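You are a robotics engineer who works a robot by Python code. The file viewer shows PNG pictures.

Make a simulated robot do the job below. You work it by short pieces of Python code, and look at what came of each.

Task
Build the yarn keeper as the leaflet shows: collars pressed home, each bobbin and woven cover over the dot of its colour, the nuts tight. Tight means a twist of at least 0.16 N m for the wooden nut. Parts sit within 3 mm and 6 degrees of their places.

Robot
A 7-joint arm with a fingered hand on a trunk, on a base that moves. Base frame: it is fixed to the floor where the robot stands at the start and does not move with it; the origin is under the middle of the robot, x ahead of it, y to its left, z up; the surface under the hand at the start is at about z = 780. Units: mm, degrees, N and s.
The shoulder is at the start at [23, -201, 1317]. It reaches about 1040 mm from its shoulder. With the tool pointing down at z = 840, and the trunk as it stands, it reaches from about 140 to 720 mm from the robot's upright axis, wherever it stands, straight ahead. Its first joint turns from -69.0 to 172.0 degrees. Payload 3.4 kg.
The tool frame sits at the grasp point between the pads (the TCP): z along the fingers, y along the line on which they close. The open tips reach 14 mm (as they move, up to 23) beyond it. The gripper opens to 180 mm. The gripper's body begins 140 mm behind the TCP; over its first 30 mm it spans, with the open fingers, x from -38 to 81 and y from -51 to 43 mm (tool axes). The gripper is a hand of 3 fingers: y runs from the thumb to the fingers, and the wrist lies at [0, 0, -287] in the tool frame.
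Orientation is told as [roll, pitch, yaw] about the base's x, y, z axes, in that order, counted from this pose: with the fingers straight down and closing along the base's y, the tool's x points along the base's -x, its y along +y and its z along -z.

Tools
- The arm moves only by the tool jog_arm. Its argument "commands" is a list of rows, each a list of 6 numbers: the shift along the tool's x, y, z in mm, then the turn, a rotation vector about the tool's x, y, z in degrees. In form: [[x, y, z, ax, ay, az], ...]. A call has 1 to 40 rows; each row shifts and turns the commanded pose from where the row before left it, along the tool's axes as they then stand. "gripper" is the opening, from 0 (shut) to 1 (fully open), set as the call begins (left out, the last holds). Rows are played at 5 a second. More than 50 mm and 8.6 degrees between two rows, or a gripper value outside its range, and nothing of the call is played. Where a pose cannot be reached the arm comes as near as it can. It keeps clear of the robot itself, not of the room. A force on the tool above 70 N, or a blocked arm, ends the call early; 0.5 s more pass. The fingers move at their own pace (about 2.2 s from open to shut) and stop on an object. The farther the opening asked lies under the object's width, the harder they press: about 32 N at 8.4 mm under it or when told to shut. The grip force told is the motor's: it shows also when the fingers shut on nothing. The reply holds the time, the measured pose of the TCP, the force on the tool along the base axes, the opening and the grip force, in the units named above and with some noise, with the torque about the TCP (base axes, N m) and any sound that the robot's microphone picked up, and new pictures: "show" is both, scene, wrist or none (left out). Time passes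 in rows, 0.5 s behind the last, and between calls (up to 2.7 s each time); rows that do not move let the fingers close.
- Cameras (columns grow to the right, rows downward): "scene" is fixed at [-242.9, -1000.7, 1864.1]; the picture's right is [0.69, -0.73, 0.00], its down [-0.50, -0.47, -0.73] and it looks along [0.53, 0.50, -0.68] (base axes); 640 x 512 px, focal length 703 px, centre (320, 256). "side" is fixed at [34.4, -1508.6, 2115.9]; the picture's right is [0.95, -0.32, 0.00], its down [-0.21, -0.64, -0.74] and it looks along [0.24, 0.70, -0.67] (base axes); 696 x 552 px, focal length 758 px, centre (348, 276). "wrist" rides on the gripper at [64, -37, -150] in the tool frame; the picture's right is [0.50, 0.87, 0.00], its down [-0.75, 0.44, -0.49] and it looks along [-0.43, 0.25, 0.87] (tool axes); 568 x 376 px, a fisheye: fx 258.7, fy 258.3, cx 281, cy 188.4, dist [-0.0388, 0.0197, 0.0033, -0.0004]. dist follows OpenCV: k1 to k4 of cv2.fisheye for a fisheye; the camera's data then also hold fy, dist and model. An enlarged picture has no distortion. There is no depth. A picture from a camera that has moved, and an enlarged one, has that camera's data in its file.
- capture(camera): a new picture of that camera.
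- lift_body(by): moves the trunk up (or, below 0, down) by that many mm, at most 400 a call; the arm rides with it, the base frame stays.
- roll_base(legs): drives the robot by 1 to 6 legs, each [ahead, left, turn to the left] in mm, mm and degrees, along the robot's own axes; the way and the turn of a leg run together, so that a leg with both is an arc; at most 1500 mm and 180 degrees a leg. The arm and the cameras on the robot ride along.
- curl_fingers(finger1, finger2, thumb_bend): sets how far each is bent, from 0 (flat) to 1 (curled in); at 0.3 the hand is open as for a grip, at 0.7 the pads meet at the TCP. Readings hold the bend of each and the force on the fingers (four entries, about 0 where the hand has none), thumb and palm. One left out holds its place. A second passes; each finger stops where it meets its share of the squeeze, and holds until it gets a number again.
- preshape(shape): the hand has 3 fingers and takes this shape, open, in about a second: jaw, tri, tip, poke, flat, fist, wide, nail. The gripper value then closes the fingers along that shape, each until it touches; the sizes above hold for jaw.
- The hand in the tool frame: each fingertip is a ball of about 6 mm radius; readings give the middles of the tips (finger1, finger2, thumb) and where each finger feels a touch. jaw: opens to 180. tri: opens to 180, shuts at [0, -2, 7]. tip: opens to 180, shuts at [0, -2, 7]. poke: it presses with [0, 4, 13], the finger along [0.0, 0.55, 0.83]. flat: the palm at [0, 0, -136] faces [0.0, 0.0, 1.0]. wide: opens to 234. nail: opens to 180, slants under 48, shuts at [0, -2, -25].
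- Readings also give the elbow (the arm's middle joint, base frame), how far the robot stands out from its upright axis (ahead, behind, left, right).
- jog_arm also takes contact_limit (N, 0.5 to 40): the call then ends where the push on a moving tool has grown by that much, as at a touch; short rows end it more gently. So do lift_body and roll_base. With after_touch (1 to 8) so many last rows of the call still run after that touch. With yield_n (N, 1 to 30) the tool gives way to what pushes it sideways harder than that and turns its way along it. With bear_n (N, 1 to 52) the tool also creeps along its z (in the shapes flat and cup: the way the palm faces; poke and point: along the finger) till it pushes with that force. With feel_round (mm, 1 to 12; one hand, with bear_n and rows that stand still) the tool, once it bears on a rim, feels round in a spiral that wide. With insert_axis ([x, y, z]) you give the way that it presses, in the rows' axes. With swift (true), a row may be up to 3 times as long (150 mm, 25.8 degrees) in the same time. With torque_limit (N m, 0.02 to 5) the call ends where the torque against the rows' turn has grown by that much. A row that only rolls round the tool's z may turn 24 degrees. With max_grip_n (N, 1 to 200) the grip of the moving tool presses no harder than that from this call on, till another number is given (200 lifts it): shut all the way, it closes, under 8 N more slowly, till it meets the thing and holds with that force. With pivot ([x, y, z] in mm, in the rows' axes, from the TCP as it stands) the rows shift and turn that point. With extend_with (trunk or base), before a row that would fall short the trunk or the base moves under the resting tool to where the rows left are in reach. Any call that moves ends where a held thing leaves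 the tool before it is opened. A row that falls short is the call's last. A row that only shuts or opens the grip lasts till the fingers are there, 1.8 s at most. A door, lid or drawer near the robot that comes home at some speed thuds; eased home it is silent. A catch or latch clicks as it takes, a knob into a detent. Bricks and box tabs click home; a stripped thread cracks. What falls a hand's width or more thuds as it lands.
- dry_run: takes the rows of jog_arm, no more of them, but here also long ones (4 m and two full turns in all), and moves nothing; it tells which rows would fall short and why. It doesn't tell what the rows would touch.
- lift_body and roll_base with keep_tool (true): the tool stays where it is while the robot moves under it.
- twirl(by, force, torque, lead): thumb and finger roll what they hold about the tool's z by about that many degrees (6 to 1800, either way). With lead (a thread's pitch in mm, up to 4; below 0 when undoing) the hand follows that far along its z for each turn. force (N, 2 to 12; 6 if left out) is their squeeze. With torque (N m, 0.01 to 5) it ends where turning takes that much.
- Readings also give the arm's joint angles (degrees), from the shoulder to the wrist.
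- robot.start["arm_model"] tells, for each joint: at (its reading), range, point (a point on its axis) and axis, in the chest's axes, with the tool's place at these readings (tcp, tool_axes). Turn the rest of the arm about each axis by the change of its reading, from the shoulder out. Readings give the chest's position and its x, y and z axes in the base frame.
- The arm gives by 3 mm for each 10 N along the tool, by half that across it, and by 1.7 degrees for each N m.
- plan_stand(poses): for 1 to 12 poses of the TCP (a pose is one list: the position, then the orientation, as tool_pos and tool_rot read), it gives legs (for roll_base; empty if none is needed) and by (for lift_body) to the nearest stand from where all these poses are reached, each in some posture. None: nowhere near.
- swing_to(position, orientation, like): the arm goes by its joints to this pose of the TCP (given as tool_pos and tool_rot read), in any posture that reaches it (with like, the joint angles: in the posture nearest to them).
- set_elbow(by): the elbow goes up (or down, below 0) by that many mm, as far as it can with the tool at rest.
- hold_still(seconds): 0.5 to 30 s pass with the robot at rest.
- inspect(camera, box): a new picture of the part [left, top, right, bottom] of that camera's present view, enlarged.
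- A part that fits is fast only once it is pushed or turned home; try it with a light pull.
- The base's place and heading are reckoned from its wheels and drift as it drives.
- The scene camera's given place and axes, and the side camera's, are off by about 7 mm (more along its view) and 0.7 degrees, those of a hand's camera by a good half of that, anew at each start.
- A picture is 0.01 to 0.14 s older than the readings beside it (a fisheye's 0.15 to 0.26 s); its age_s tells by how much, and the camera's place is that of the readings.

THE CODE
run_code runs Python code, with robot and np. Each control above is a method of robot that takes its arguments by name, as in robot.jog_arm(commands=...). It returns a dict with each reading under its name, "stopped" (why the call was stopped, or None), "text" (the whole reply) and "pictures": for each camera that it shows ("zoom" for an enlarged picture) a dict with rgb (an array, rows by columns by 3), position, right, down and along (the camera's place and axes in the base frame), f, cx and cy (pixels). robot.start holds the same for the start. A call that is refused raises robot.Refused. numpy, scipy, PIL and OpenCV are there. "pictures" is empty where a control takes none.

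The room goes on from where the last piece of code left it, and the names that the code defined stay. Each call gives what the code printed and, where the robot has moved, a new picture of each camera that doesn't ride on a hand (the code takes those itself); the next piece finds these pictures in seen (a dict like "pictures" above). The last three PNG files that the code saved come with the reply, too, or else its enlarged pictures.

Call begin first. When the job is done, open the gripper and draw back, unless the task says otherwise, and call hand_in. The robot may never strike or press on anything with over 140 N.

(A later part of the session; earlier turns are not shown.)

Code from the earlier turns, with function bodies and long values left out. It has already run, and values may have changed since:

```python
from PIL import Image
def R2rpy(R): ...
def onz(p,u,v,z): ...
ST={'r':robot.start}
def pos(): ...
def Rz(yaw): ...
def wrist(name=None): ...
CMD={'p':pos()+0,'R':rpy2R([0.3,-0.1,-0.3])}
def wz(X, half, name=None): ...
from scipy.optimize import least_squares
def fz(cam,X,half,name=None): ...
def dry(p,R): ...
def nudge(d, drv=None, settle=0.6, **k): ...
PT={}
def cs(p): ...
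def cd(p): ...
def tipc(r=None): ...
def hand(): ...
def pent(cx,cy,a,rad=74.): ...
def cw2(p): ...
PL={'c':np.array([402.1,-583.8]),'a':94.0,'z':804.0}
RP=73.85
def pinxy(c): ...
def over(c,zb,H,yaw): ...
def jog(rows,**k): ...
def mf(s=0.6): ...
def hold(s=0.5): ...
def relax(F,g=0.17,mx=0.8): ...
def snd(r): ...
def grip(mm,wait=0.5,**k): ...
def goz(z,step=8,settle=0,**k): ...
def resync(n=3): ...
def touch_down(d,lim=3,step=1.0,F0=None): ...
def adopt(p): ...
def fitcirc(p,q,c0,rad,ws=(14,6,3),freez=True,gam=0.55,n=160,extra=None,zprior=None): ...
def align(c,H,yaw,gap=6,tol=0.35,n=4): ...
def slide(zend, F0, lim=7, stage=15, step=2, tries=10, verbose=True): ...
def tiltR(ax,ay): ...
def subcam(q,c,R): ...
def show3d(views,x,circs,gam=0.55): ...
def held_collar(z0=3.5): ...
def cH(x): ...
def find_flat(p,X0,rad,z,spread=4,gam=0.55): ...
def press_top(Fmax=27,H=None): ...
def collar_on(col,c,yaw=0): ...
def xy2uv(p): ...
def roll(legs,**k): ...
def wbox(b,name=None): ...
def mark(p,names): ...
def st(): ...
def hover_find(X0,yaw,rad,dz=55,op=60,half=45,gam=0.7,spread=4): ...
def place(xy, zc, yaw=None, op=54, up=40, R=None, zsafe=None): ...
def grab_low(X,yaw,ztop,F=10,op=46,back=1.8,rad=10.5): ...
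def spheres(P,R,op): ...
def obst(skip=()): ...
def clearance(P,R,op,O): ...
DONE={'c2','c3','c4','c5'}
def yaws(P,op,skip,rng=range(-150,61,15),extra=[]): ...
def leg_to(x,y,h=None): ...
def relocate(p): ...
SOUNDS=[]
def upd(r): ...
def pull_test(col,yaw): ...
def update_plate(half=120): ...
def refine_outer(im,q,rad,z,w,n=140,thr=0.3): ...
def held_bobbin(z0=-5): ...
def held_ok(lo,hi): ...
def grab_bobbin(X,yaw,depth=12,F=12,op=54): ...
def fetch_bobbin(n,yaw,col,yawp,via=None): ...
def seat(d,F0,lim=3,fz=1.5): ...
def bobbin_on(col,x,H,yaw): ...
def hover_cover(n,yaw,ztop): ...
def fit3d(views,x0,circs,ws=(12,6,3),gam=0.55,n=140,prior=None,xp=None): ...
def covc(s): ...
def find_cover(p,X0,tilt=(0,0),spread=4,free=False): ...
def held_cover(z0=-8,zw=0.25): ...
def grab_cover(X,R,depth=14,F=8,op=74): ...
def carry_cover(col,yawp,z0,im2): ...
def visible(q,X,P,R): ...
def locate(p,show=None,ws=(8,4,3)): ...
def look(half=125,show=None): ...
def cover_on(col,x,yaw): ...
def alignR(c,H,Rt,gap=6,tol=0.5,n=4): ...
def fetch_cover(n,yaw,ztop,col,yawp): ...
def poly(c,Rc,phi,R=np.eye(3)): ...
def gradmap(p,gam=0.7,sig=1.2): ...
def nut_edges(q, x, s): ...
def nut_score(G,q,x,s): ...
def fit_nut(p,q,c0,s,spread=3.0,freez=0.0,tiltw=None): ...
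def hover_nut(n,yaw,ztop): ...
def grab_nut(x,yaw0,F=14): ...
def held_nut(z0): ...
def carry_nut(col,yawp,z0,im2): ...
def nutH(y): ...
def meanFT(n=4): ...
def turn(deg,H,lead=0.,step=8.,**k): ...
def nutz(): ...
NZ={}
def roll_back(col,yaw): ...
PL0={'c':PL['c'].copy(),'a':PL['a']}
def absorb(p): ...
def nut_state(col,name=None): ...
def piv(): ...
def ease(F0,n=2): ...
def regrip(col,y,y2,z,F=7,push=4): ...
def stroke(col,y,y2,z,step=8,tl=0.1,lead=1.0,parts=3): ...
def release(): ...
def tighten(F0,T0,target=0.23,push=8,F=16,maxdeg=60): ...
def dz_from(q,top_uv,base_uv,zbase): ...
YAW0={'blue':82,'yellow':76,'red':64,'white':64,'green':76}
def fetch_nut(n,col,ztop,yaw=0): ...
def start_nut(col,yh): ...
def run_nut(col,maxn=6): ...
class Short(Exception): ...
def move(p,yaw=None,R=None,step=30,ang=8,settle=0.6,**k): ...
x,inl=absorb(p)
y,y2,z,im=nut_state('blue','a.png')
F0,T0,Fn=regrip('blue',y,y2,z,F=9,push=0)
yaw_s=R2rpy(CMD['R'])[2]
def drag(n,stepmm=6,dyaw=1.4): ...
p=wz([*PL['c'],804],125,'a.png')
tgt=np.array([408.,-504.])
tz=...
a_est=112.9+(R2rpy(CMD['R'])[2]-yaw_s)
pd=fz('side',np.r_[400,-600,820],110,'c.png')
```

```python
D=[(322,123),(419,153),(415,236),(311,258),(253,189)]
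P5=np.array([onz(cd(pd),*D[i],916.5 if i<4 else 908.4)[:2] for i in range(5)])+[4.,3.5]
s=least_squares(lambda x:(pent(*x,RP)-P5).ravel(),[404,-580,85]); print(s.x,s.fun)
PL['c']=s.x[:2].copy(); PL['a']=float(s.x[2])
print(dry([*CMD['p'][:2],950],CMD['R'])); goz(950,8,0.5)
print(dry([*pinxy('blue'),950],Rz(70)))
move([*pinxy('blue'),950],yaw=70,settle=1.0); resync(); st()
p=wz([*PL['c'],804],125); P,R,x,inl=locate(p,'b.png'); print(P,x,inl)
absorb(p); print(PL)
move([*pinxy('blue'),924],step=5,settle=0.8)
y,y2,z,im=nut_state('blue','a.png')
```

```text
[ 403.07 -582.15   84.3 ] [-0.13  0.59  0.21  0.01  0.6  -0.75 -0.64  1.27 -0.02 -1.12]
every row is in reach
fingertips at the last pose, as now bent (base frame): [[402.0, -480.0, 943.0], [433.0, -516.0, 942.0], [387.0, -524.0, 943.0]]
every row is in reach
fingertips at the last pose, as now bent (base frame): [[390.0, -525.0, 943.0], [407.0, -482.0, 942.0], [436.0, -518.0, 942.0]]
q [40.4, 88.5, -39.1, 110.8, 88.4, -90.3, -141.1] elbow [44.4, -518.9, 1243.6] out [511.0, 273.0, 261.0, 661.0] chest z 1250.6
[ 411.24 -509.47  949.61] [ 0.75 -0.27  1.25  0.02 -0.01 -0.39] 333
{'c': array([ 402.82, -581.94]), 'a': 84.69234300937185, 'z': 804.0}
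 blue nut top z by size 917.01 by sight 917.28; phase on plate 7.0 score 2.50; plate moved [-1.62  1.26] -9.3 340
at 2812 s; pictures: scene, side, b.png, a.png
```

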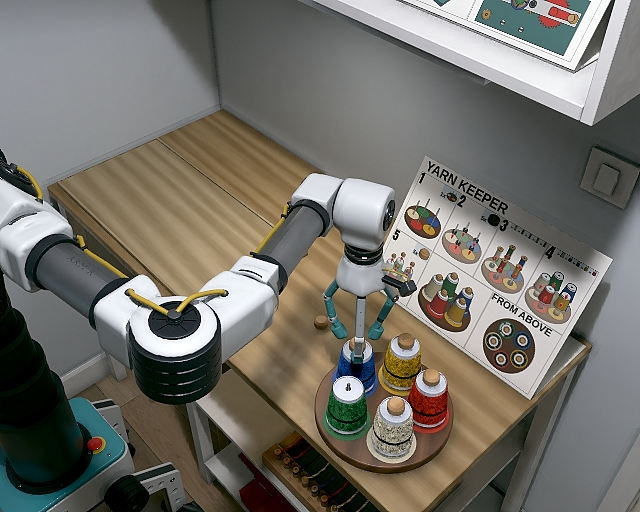

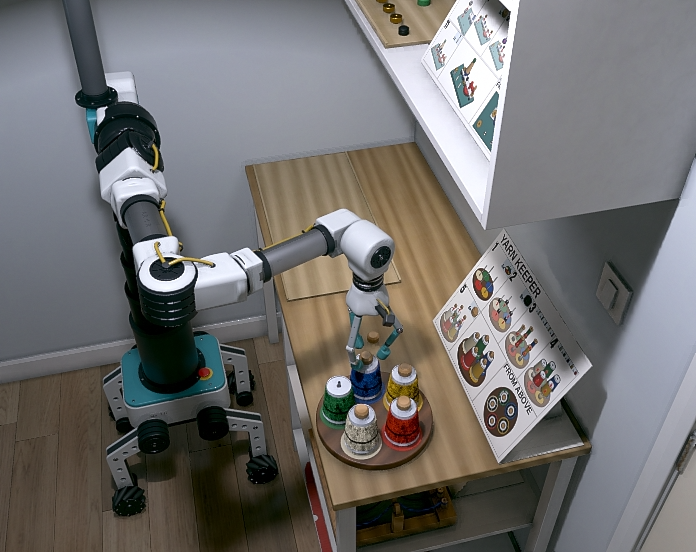

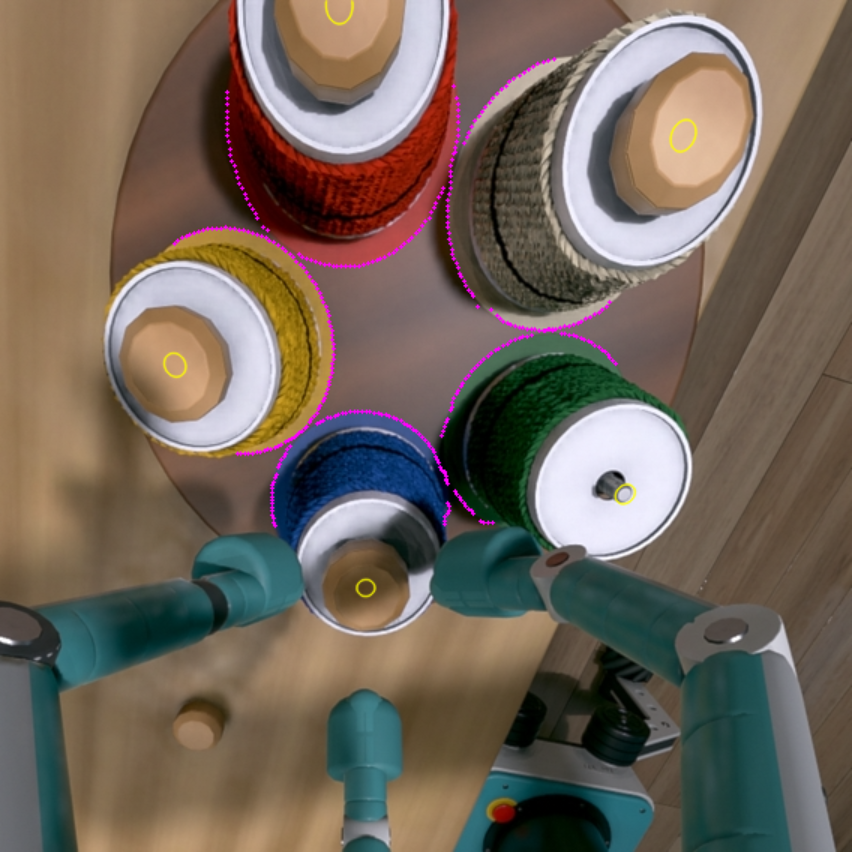

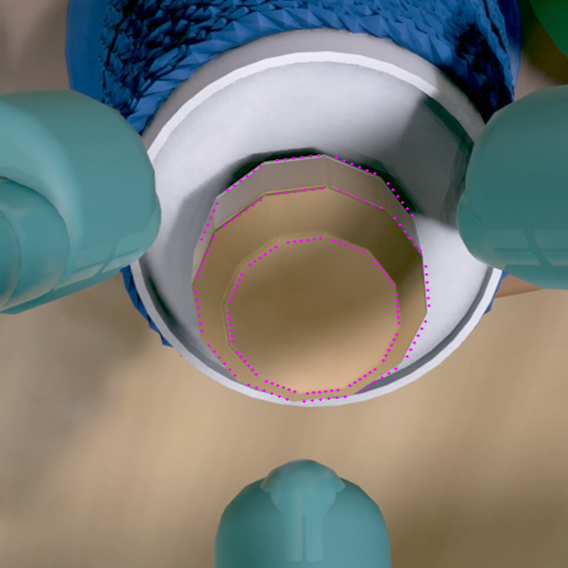

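```python
goz(960,8,0.5); print(pos(), PT['n2'], pinxy('green'))
print(dry([480,-330,955],Rz(10)))
x,sc,im=hover_nut('n2',10,800); st()
ok,im2,yy=grab_nut(x,10); print(ok)
if ok:
    print(dry([*CMD['p'][:2],955],CMD['R']))
    goz(CMD['p'][2]+12,4); goz(955,20,0.5); print(pos())
    print(dry([450,-400,955],Rz(38)))
    move([450,-400,955],yaw=38,settle=0.5); print(pos())
    print(dry([*pinxy('green'),950],Rz(YAW0['green'])))
    yh,im3=held_nut(yy[2]); Image.fromarray(np.hstack([im2,im3])).save('a.png')
```

```text
[ 410.6 -507.9  960.8] [ 483.49 -356.1   800.  ] [ 335.   -552.71]
every row is in reach
fingertips at the last pose, as now bent (base frame): [[455.0, -320.0, 948.0], [501.0, -313.0, 948.0], [485.0, -356.0, 948.0]]
nut [ 484.31 -356.73  800.      0.      0.     15.9 ] 2.507532168167595
q [42.5, 66.0, -47.6, 113.4, 71.6, -93.3, -63.3] elbow [137.5, -483.5, 1128.8] out [561.0, 272.0, 261.0, 632.0] chest z 1249.2
touch True 795.4 expected 794.3
before closing [ 0.7   0.76 -1.87  0.    0.   14.39] 2.5152293589651316
tips [[12.6, 7.6, 5.9], [-18.6, 9.8, 7.2], [-0.7, -14.9, 6.0]] centre [-3.48  1.92] 17.050723825393746 [5.9 7.2 6. ] forces [7.5, 12.3, 0.0] [0.1, 7.1, 0.0] touch [[9.5, 7.5, 6.1], [-16.2, 9.2, 6.8], [-0.9, -11.7, 6.6]] open 23.9 ff 9.3
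True
every row is in reach
fingertips at the last pose, as now bent (base frame): [[470.0, -349.0, 947.0], [501.0, -347.0, 946.0], [482.0, -372.0, 947.0]]
[ 483.1 -358.2  954.4]
every row is in reach
fingertips at the last pose, as now bent (base frame): [[434.0, -401.0, 946.0], [456.0, -380.0, 946.0], [458.0, -412.0, 947.0]]
[ 447.9 -399.5  954.8]
every row is in reach
fingertips at the last pose, as now bent (base frame): [[323.0, -562.0, 941.0], [328.0, -532.0, 941.0], [349.0, -556.0, 942.0]]
nut in hand [-3.73  2.77 -1.89  0.72 -0.48 22.45] 2.38871145744633 tips [-3.48  0.59]
at 2838 s; pictures: scene, side, a.png
```

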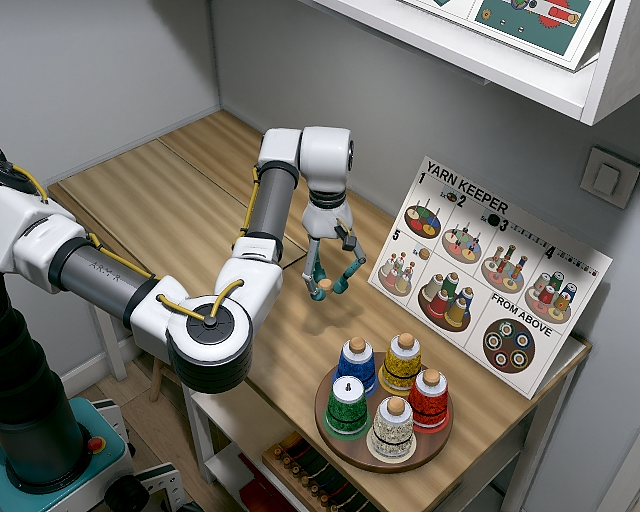

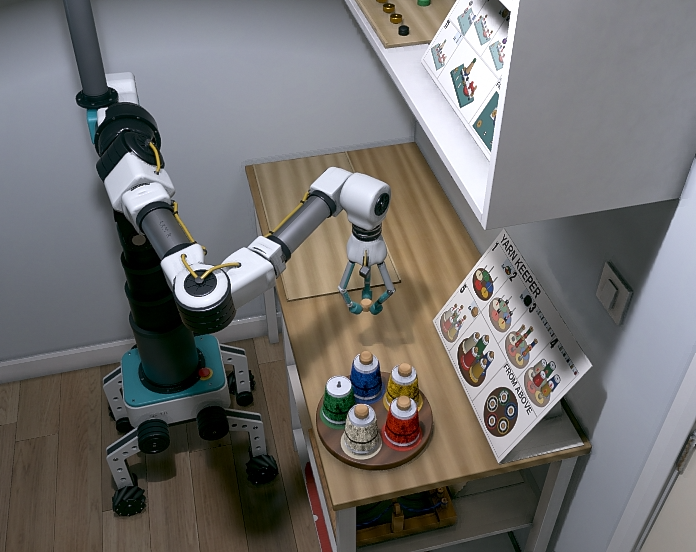

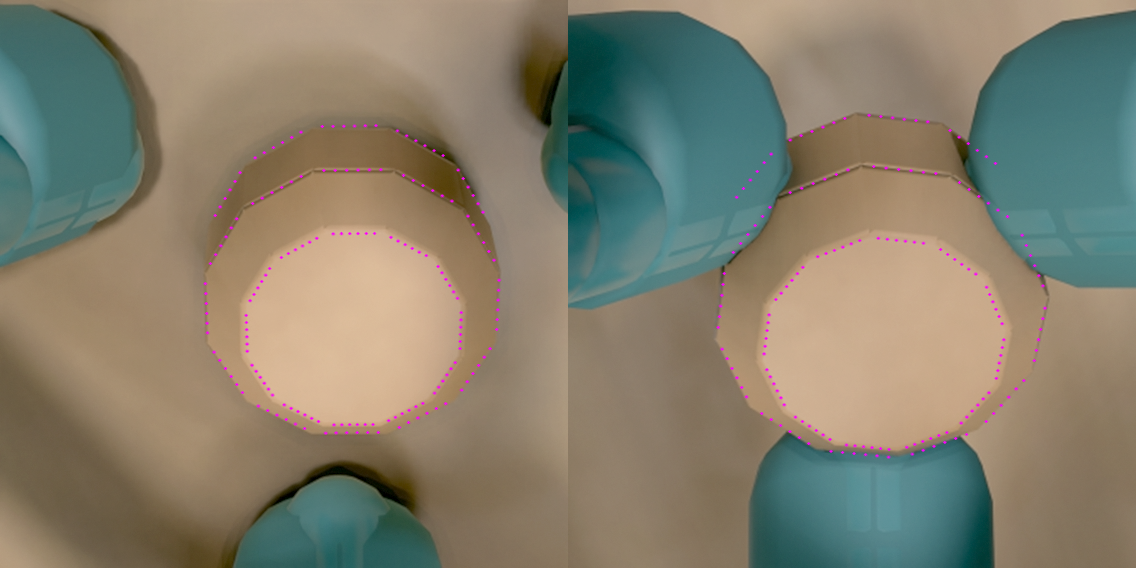

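```python
move([*pinxy('green'),950],yaw=YAW0['green'],step=20,settle=1.0); resync(); st(); print(pos())
yh,im3=held_nut(yy[2]); 
assert abs(pos()[2]-950)<4
r=start_nut('green',yh); print(r); DONE.add('n2'); print(SOUNDS)
wz([*pinxy('green'),912],70,'a.png')
```

```text
q [38.6, 105.7, -48.5, 115.0, 96.8, -74.9, -155.5] elbow [-28.6, -509.5, 1325.6] out [431.0, 273.0, 261.0, 695.0] chest z 1249.2
[ 333.  -553.1  947.8]
nut in hand [-3.54  2.38 -2.3  -0.84 -0.25 21.11] 2.147721421404722 tips [-3.75  0.72]
 align err [-3.92  3.31 17.  ] ang 0.28 x [-0.35 -0.54  0.99] 336
 align err [-0.29  0.65 -0.33] ang 0.27 x [-0.64 -0.71  0.94] 315
 align err [-0.01  0.07  0.21] ang 0.29 x [-0.11 -0.38  0.52] 313
bears True depth 11.6 [-0.3   0.39  3.35]
  first turn [(106, [1.5, -0.9, 3.0], -0.015, False), (106, [0.0, -2.7, 3.2], 0.03, False), (106, [1.6, -1.0, 2.4], 0.025, False)]
  pull [1.5, 0.1, -1.3, -1.3, -2.6]
True
[]
at 2888 s; pictures: scene, side, a.png
```

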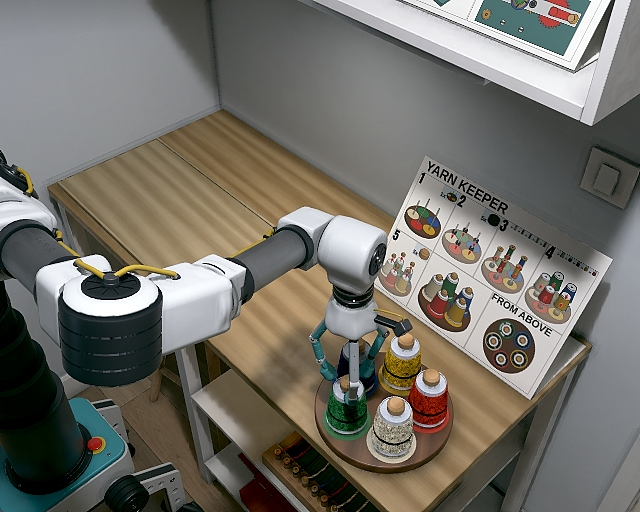

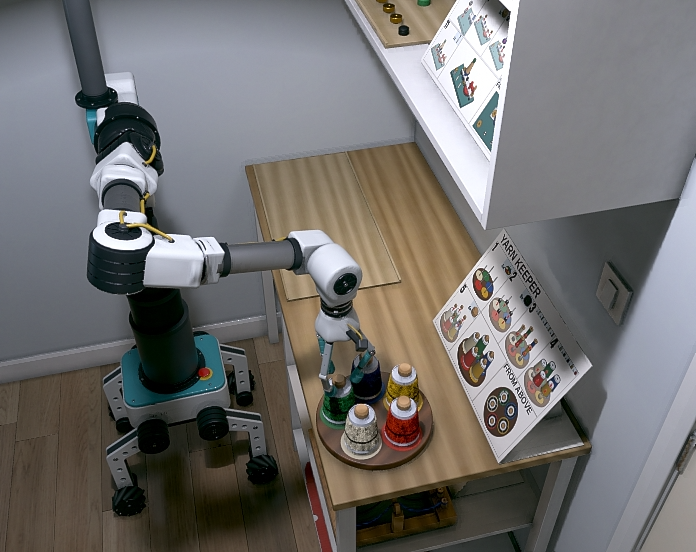

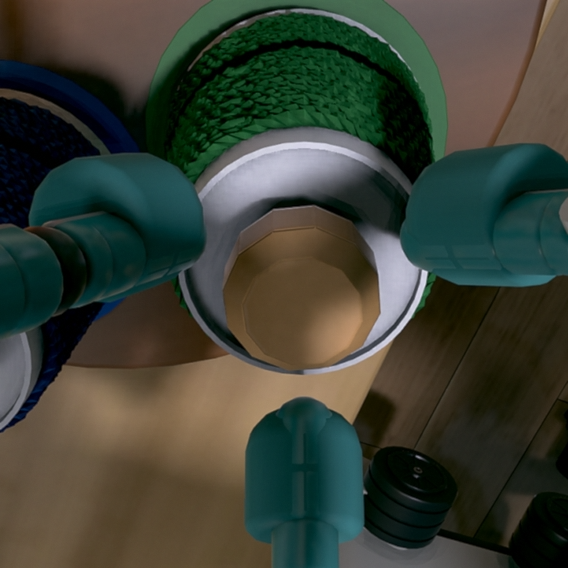

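```python
print(run_nut('green'))
print(SOUNDS, PL)
```

```text
green nut top z by size 921.24 by sight 920.19; phase on plate 11.7 score 2.45; plate moved [-1.62  1.26] -9.3 315
  stroke [(106, [-0.1, -0.5, 3.2], -0.02, False), (106, [-0.1, 2.0, 1.8], 0.025, False), (106, [-0.2, -2.7, 1.5], 0.035, False)] pivot [-0.24  0.61]
 green nut top z by size 920.02 by sight 919.40; phase on plate 7.9 score 2.33; plate moved [-1.62  1.26] -9.3 314
  stroke [(106, [-1.3, 0.7, 3.7], 0.015, False), (106, [-0.9, 0.5, 3.6], 0.055, False), (106, [2.6, 0.4, 1.7], 0.05, False)] pivot [-0.97  1.03]
 green nut top z by size 919.71 by sight 918.51; phase on plate 11.7 score 2.44; plate moved [-1.62  1.26] -9.3 318
  stroke [(106, [-3.2, -1.4, 3.3], 0.025, False), (106, [-1.4, -0.4, 3.4], 0.045, False), (106, [-0.4, 0.2, 1.7], 0.015, False)] pivot [-1.21  1.93]
 green nut top z by size 919.14 by sight 917.69; phase on plate 27.8 score 2.36; plate moved [-2.32  2.34] -9.2 314
  stroke [(104, [-1.3, 0.1, 3.2], 0.01, False), (76, [2.2, -2.0, 0.9], 0.065, True), (29, [-0.5, 2.4, 0.4], 0.1, False), (104, [0.1, -2.1, -0.1], 0.175, False)] pivot [-1.11  2.65]
  tighten [(0, 0.252, [1.1, -1.0, 8.7])]
tips [[14.5, 8.1, 6.2], [-17.9, 10.7, 6.5], [-0.2, -14.1, 6.6]] centre [-2.2   3.19] 17.405203230389347 [6.2 6.5 6.6] forces [15.4, 20.1, 0.0] [0.0, 13.3, 0.0] touch [[11.5, 7.6, 6.1], [-15.8, 8.9, 6.7], [0.1, -11.3, 6.7]] open 23.8 ff 15.9
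  free [ 0.34 -0.22 -0.02] [ 0.01  0.   -0.01] net twist 0.265
 green nut top z by size 918.31 by sight 917.32; phase on plate 8.0 score 2.39; plate moved [-1.19  0.54] -9.0 317
True
[] {'c': array([ 403.25, -582.66]), 'a': 84.9394786284864, 'z': 804.0}
at 3044 s; pictures: scene, side, a.png
```

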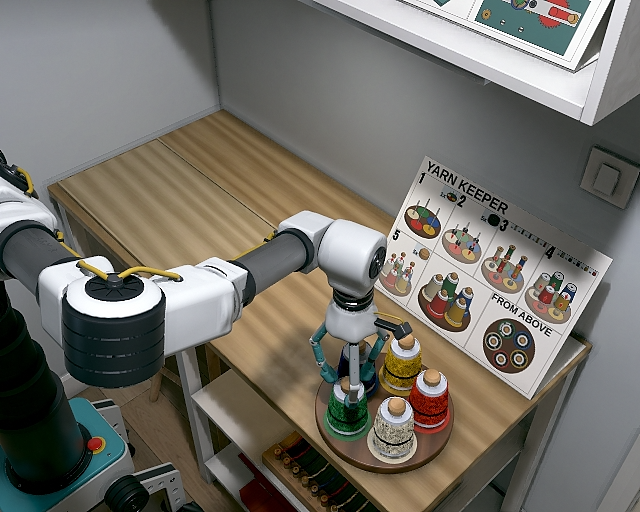

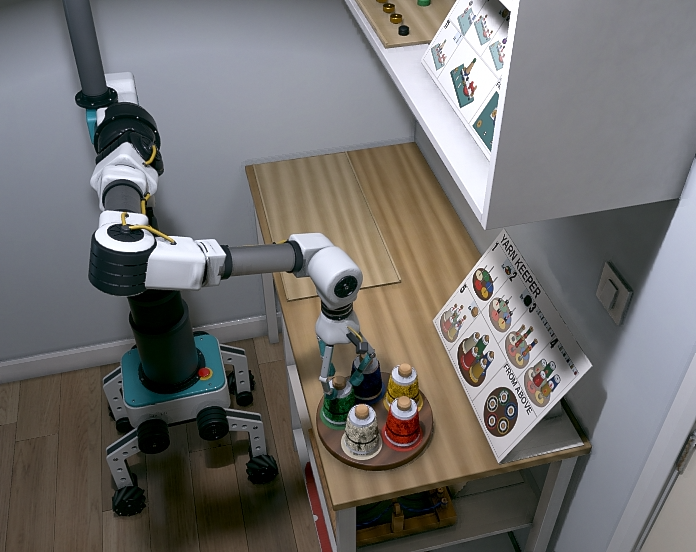

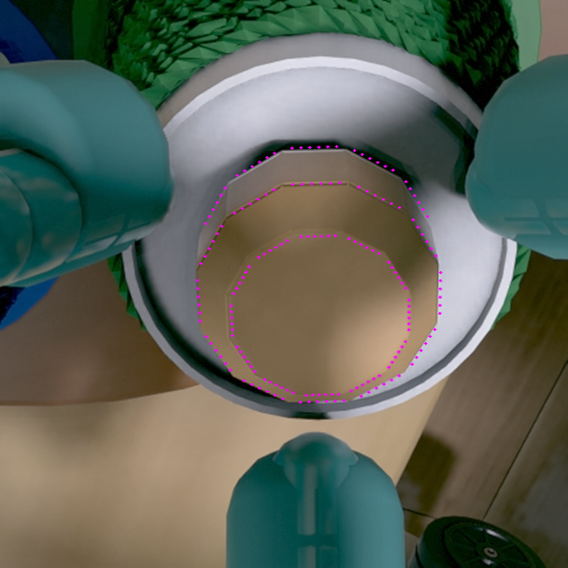

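```python
def check_nut(col,target=0.225):
    if np.linalg.norm(CMD['p'][:2]-pinxy(col))>10:
        goz(948,8,0.5); assert pos()[2]>942
        t=dry([*pinxy(col),948],Rz(YAW0[col]-10)); assert t.startswith('every row'), t
        move([*pinxy(col),948],yaw=YAW0[col]-10,step=15,settle=0.8)
        absorb(wz([*PL['c'],804],125)); move([*pinxy(col),924],step=5,settle=0.8)
    NZ[col]=916.8
    y,y2,z,im=nut_state(col); assert abs(z-916.8)<2
    F0,T0,Fn=regrip(col,y,y2,min(z,917.0))
    tz=tighten(F0,T0,target=target,maxdeg=35)
    turn(-5,piv(),step=2); release(); F,T=meanFT(6); print('  free',F-F0,T-T0,'net twist',round(tz-(T-T0)[2],3))
    nudge([0,0,7],settle=0); move([*pinxy(col),CMD['p'][2]],yaw=YAW0[col]-10,step=5,settle=0.8)
    y,y2,z,im=nut_state(col); return im
ims=[check_nut('green'),check_nut('blue')]
Image.fromarray(np.hstack(ims)).save('a.png'); print(SOUNDS)
```

```text
green nut top z by size 917.96 by sight 917.19; phase on plate 8.0 score 2.40; plate moved [-1.19  0.54] -9.0 314
  tighten [(0, -0.063, [-1.3, 1.2, 7.0]), (2.5, 0.005, [-1.6, 1.8, 9.2]), (5.0, 0.097, [-1.3, 1.9, 9.2]), (7.5, 0.178, [-1.5, 1.6, 7.3]), (9.0, 0.177, [-1.7, 1.2, 6.4]), (10.5, 0.202, [-1.0, 2.1, 6.8]), (12.0, 0.242, [-0.5, 2.0, 5.1])]
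  free [-0.12 -0.05  0.19] [-0.01 -0.01  0.03] net twist 0.217
 green nut top z by size 919.72 by sight 916.94; phase on plate 2.3 score 2.38; plate moved [-1.19  0.54] -9.0 289
 blue nut top z by size 918.16 by sight 916.42; phase on plate 6.9 score 2.58; plate moved [-1.19  0.54] -9.0 338
  tighten [(0, 0.125, [0.4, -0.8, 8.3]), (2.5, -0.017, [-2.5, 2.5, 8.0]), (5.0, -0.113, [-3.9, 3.5, 7.8]), (7.5, 0.01, [-5.0, 4.2, 7.8]), (10.0, 0.058, [-4.8, 3.7, 8.0]), (12.5, 0.032, [-0.2, 2.0, 5.1]), (15.0, -0.025, [3.4, 0.5, 1.1]), (17.5, -0.023, [3.6, 0.1, -0.1]), (20.0, 0.003, [3.3, -0.1, -0.3]), (22.5, -0.025, [3.9, 0.1, 1.0]), (25.0, -0.002, [2.7, -0.7, -0.4]), (27.5, 0.013, [3.8, -0.6, 0.7]), (30.0, 0.005, [3.5, -1.6, -0.3]), (32.5, 0.01, [2.6, -0.9, 0.8]), (35.0, 0.03, [2.4, -1.4, 1.5])]
  free [-2.04 -2.45  2.12] [-0.04  0.08  0.05] net twist -0.023
locate doubtful [ 4.87  0.15 -0.81  0.    0.01 -1.7 ] 38
 blue nut top z by size 915.39 by sight 915.52; phase on plate 5.6 score 1.64; plate moved [-1.19  0.54] -9.0 38
[]
at 3189 s; pictures: scene, side, a.png
```

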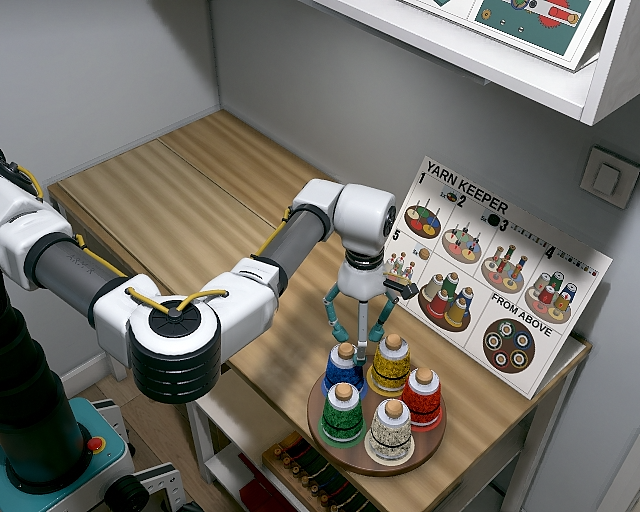

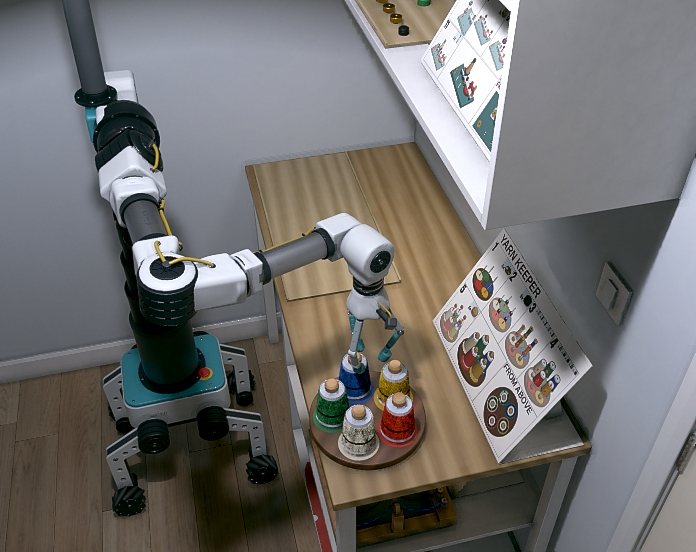

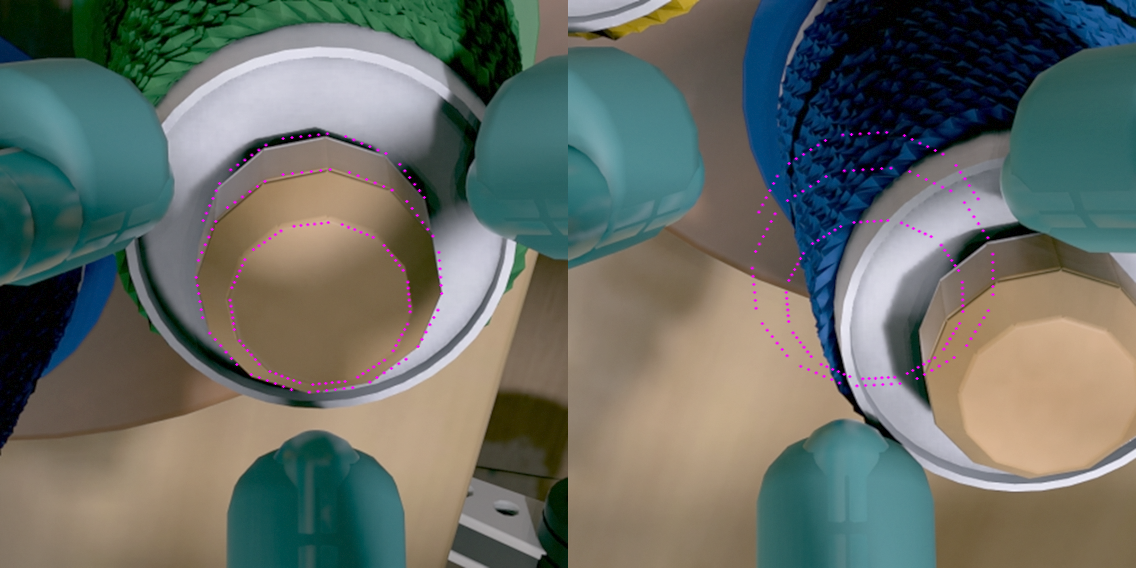

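```python
print(pos(),CMD['p'],mf()); hand(); st()
wrist('c.png')
resync(); print(CMD['p'])
print(dry([*CMD['p'][:2],950],CMD['R']))
goz(950,4,0.8); print(pos(),mf())
pd=fz('side',np.r_[400,-600,820],110,'b.png'); ps=fz('scene',np.r_[400,-600,820],110,'a.png')
```

```text
[ 411.8 -510.   915.4] [ 409.76 -509.09  915.09] [-0.35 -0.24  0.05]
tips [[22.9, 14.7, 7.2], [-23.7, 13.3, 7.0], [-0.4, -26.7, 7.8]] centre [0.01 0.33] 27.028552342095548 [7.2 7.  7.8] forces [0.0, 0.1, 0.1] [0.1, 0.1, 0.0] touch None open 43.3 ff 0.1
q [35.7, 88.3, -40.0, 110.3, 86.3, -84.5, -144.0] elbow [41.0, -520.4, 1241.9] out [513.0, 273.0, 261.0, 661.0] chest z 1254.1
[ 412.46 -509.65  914.11]
every row is in reach
fingertips at the last pose, as now bent (base frame): [[391.0, -527.0, 944.0], [407.0, -482.0, 945.0], [437.0, -517.0, 945.0]]
[ 410.5 -509.5  952.6] [-0.26  0.1   0.  ]
at 3193 s; pictures: scene, side, c.png, b.png, a.png
```

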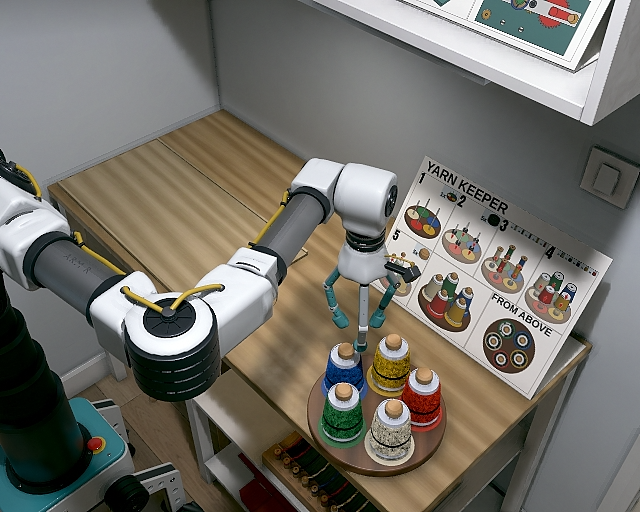

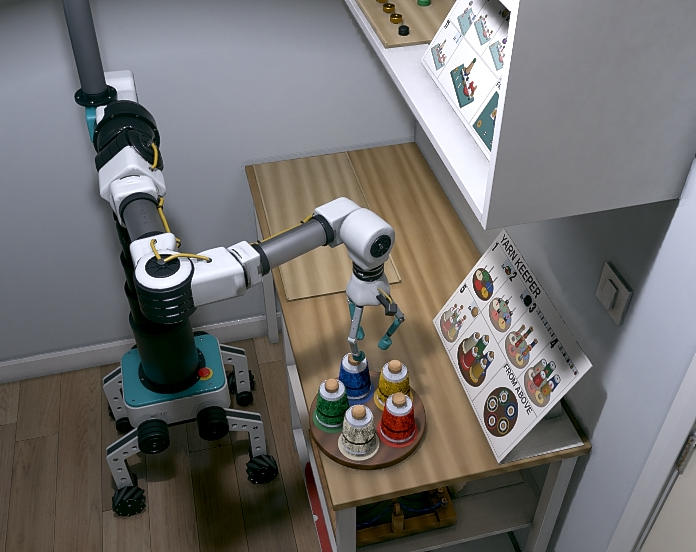

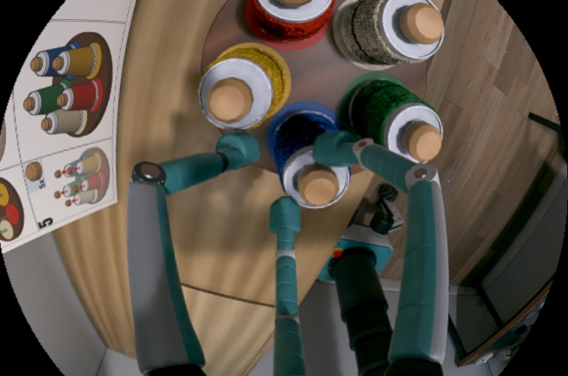

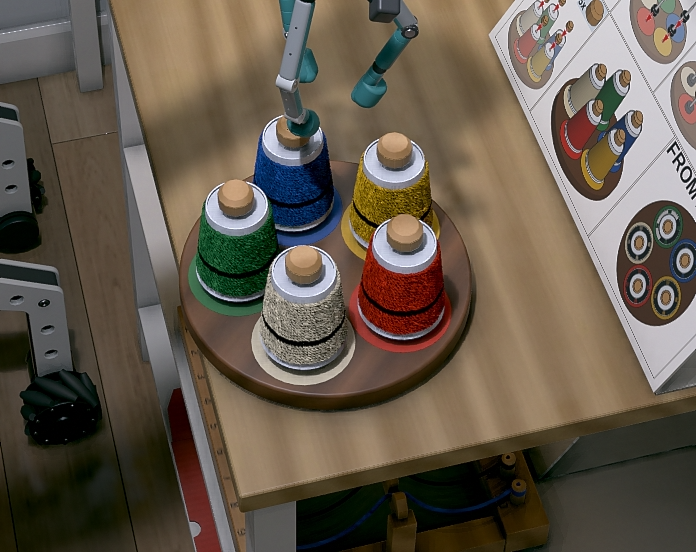

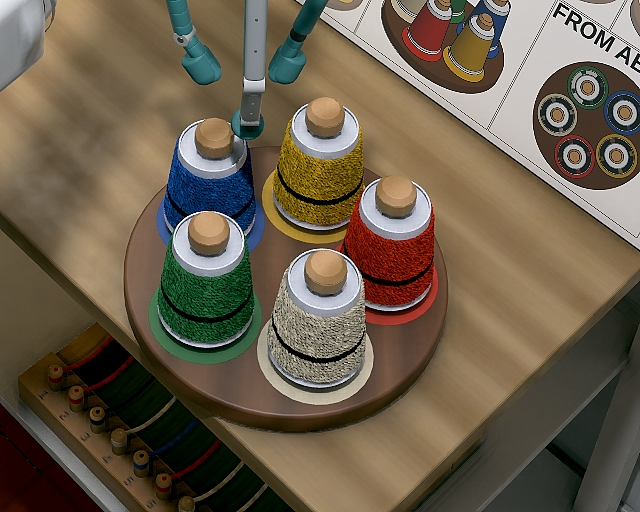

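```python
S=[(213,133),(325,112),(396,191),(325,267),(209,229)]; D=[(293,128),(394,146),(405,229),(304,260),(235,195)]
P5=0.5*(np.array([onz(cd(pd),*D[i],916.5)[:2] for i in range(5)])+np.array([onz(cs(ps),*S[i],916.5)[:2] for i in range(5)]))+[4.,3.5]
s=least_squares(lambda x:(pent(*x,RP)-P5).ravel(),[390,-580,90]); print(s.x,s.fun)
PL['c']=s.x[:2].copy(); PL['a']=float(s.x[2])
move([*pinxy('blue'),950],yaw=70,step=10,settle=1.0); resync(); st()
p=wz([*PL['c'],804],125); P,R,x,inl=locate(p,'b.png'); print(P,x,inl)
absorb(p); print(PL)
move([*pinxy('blue'),926],step=5,settle=0.8)
y,y2,z,im=nut_state('blue','a.png')
```

```text
[ 388.09 -577.22   92.36] [ 0.16  0.82 -0.05  0.11  0.27 -0.18 -0.32 -1.2  -0.06  0.45]
q [36.2, 95.5, -39.5, 116.0, 91.7, -83.3, -140.3] elbow [16.2, -520.7, 1283.5] out [483.0, 273.0, 261.0, 664.0] chest z 1254.1
[ 382.31 -503.8   951.22] [-1.21 -1.55  1.15  0.02 -0.02  0.08] 341
{'c': array([ 389.2 , -575.68]), 'a': 92.27748780023427, 'z': 804.0}
 blue nut top z by size 917.02 by sight 917.06; phase on plate 6.6 score 2.46; plate moved [-15.24   7.52] -1.7 328
at 3198 s; pictures: scene, side, b.png, a.png
```

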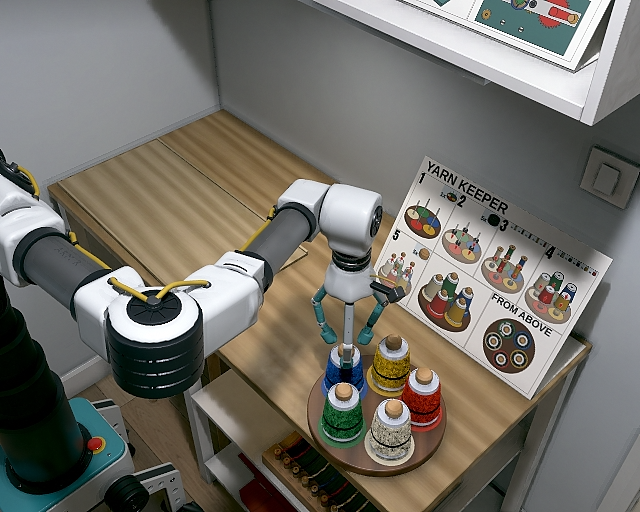

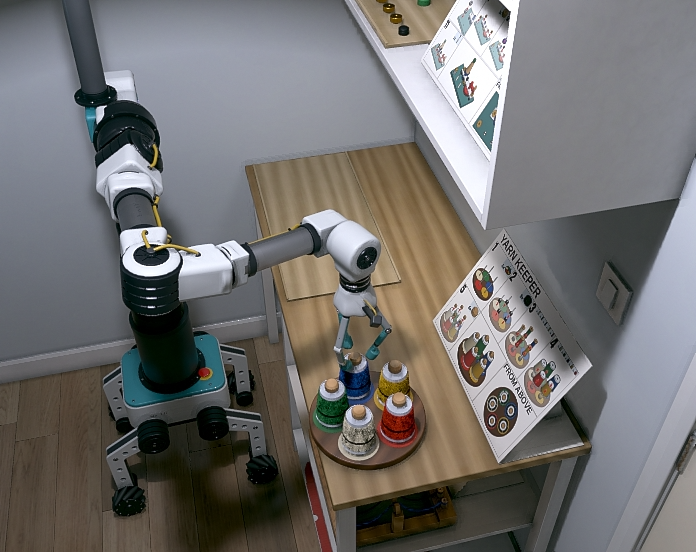

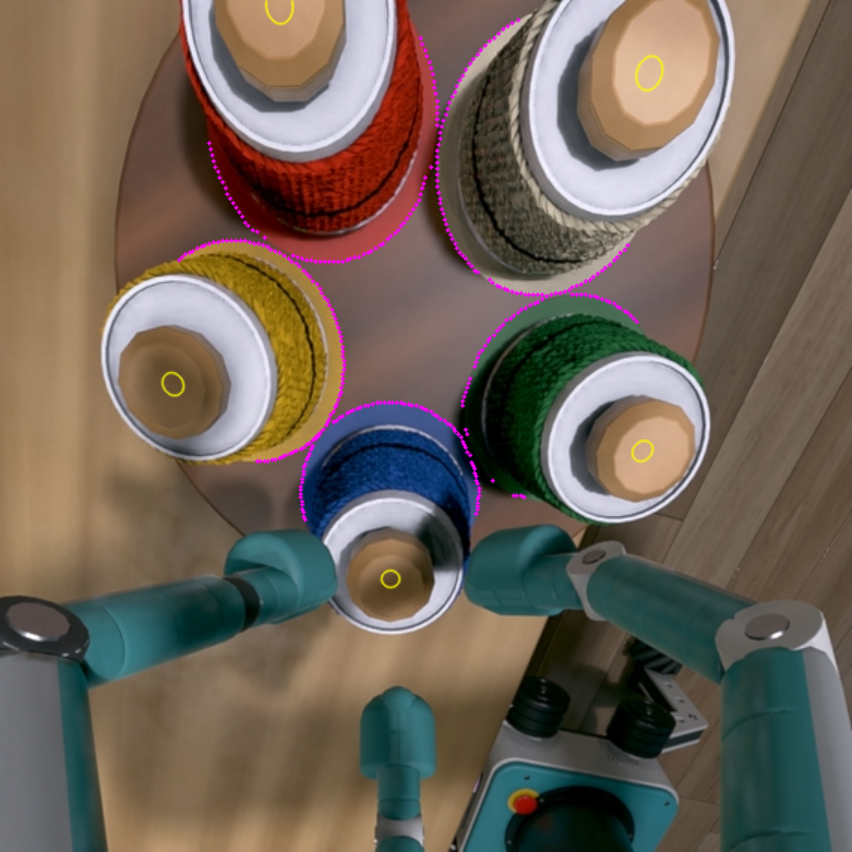

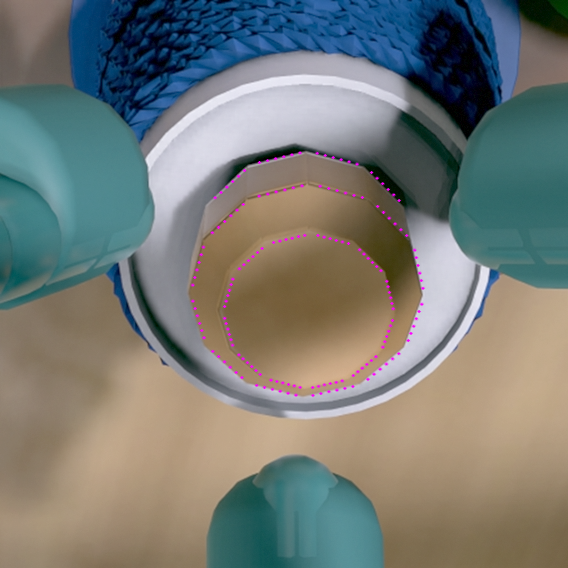

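```python
def over_nut(col,yaw=None):
    yaw=YAW0[col]-10 if yaw is None else yaw
    if np.linalg.norm(CMD['p'][:2]-pinxy(col))>10:
        goz(948,8,0.5); assert pos()[2]>942
        t=dry([*pinxy(col),948],Rz(yaw)); assert t.startswith('every row'), t
        move([*pinxy(col),948],yaw=yaw,step=15,settle=0.8)
        x,inl=absorb(wz([*PL['c'],804],125)); assert inl>50 and np.linalg.norm(x[:3])<8
    move([*pinxy(col),924],yaw=yaw,step=5,settle=0.8)
    NZ[col]=916.8
    y,y2,z,im=nut_state(col); assert abs(z-916.8)<2
    return y,y2,z,im
y,y2,z,im=over_nut('red')
F0,T0,Fn=regrip('red',y,y2,916.7,F=9,push=0); hand(); print(Fn,pos())
tgt=CMD['p'][:2]+[20,-6]
for i in range(6):
    d=tgt-CMD['p'][:2]; L=np.linalg.norm(d)
    if L<0.5: break
    s=min(4.2,L)
    move(np.r_[CMD['p'][:2]+d/L*s,CMD['p'][2]],step=1.4,settle=0)
    F,T=meanFT(3); F=F-F0; T=T-T0
    print(np.round(CMD['p'],1),'F',F,'T',np.round(T,3),tipc()[0])
    if np.linalg.norm(F)>8 or abs(T[2])>0.17: print('too much'); break
ease(F0,4); release(); nudge([0,0,10])
PL['c']=PL['c']+[17,-4]; PL['a']+=1.5
p=wz([*PL['c'],804],125); P,R,x,inl=locate(p,'b.png'); print(P,x,inl)
absorb(p); print(PL)
```

```text
red nut top z by size 917.28 by sight 916.63; phase on plate 13.6 score 2.39; plate moved [-15.24   7.52] -1.7 200
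tips [[16.2, 10.7, 7.2], [-15.3, 10.1, 7.2], [-0.1, -17.7, 5.9]] centre [0.63 0.76] 18.471124060437532 [7.2 7.2 5.9] forces [9.1, 9.1, 0.1] [0.0, 7.9, 0.1] touch [[12.8, 10.4, 6.6], [-11.9, 8.2, 7.3], [-1.1, -12.6, 5.4]] open 25.1 ff 9.3
[ 1.89 -1.47 -0.03] [ 436.8 -635.4  913.9]
[ 441.3 -636.8  914.1] F [-3.76 -0.16 -0.38] T [0.01 0.09 0.04] [0.13 3.07]
[ 445.3 -638.   914.1] F [-4.25  1.8   0.05] T [0.03 0.09 0.07] [-0.51  3.43]
[ 449.4 -639.2  914.1] F [-3.84  1.59 -0.13] T [0.02 0.09 0.06] [-0.08  3.18]
[ 453.4 -640.5  914.1] F [-4.55  1.04 -0.15] T [0.01 0.05 0.08] [-0.08  3.18]
[ 457.3 -641.6  914.1] F [-4.61  1.19 -0.1 ] T [-0.01  0.04  0.1 ] [0.21 3.02]
[ 452.34 -644.69  919.67] [-1.77 -4.4  -4.11 -0.05 -0.02 -0.56] 69
{'c': array([ 407.34, -575.73]), 'a': 94.33387059471536, 'z': 804.0}
at 3237 s; pictures: scene, side, b.png
```

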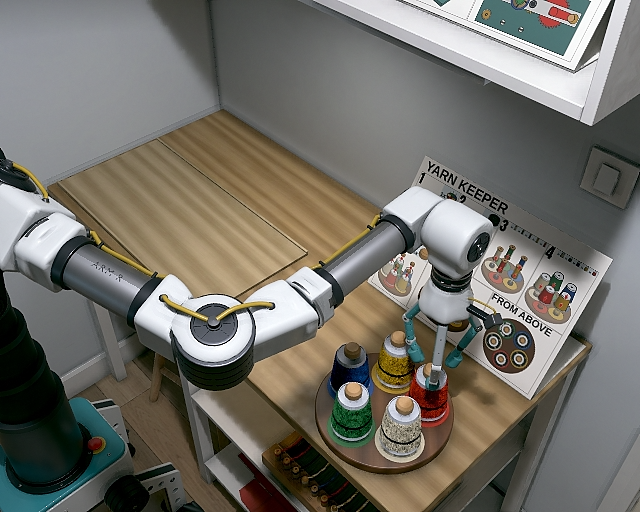

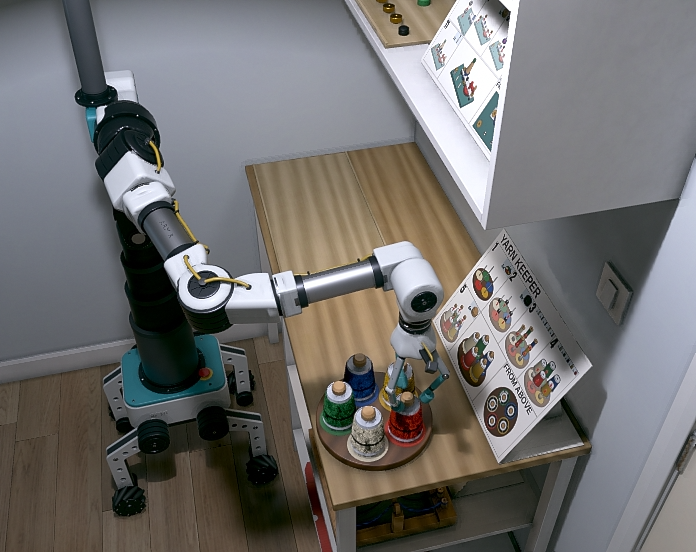

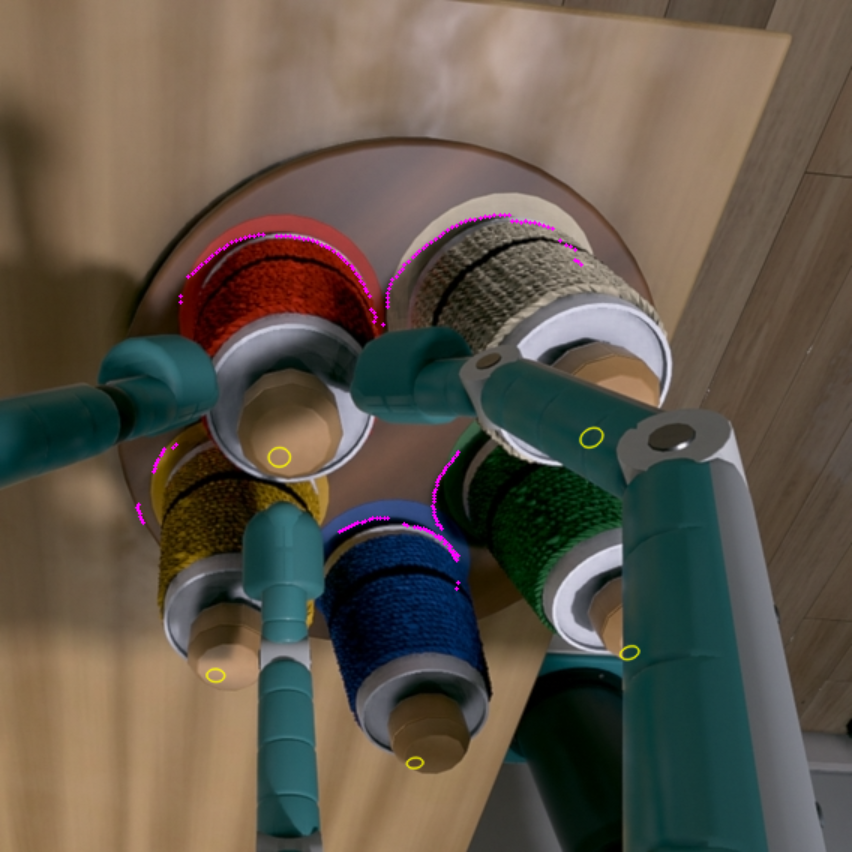

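```python
resync(); print(CMD['p'],pos())
def refind(c0,a0,rng=6,arng=3):
    p=wz([*c0,804],125); best=None; 
    for dx in (-rng,0,rng):
        for dy in (-rng,0,rng):
            for da in (-arng,0,arng):
                PL['c']=np.array(c0,float)+[dx,dy]; PL['a']=a0+da
                try: P,R,x,inl=locate(p)
                except Exception as e: continue
                if best is None or inl>best[0]: best=(inl,PL['c'].copy(),PL['a'],x)
    PL['c']=best[1]; PL['a']=best[2]; print('best',best)
    if np.linalg.norm(best[3][:3])<8: absorb(p)
    P,R,x,inl=locate(p,'b.png'); print(PL,x,inl); return inl
refind([404,-581],94)
print(CMD['p'],pos())
```

```text
[ 454.11 -640.29  923.78] [ 454.7 -640.6  924.1]
best (204, array([ 404., -587.]), 94, array([-0.79, -5.4 ,  0.83,  0.03, -0.04, -1.63]))
{'c': array([ 403.14, -583.02]), 'a': 95.62599153652482, 'z': 804.0} [-0.01 -0.02  0.81  0.04 -0.04 -0.  ] 208
[ 454.1  -640.3   924.59] [ 454.7 -640.6  924.1]
at 3237 s; pictures: b.png
```

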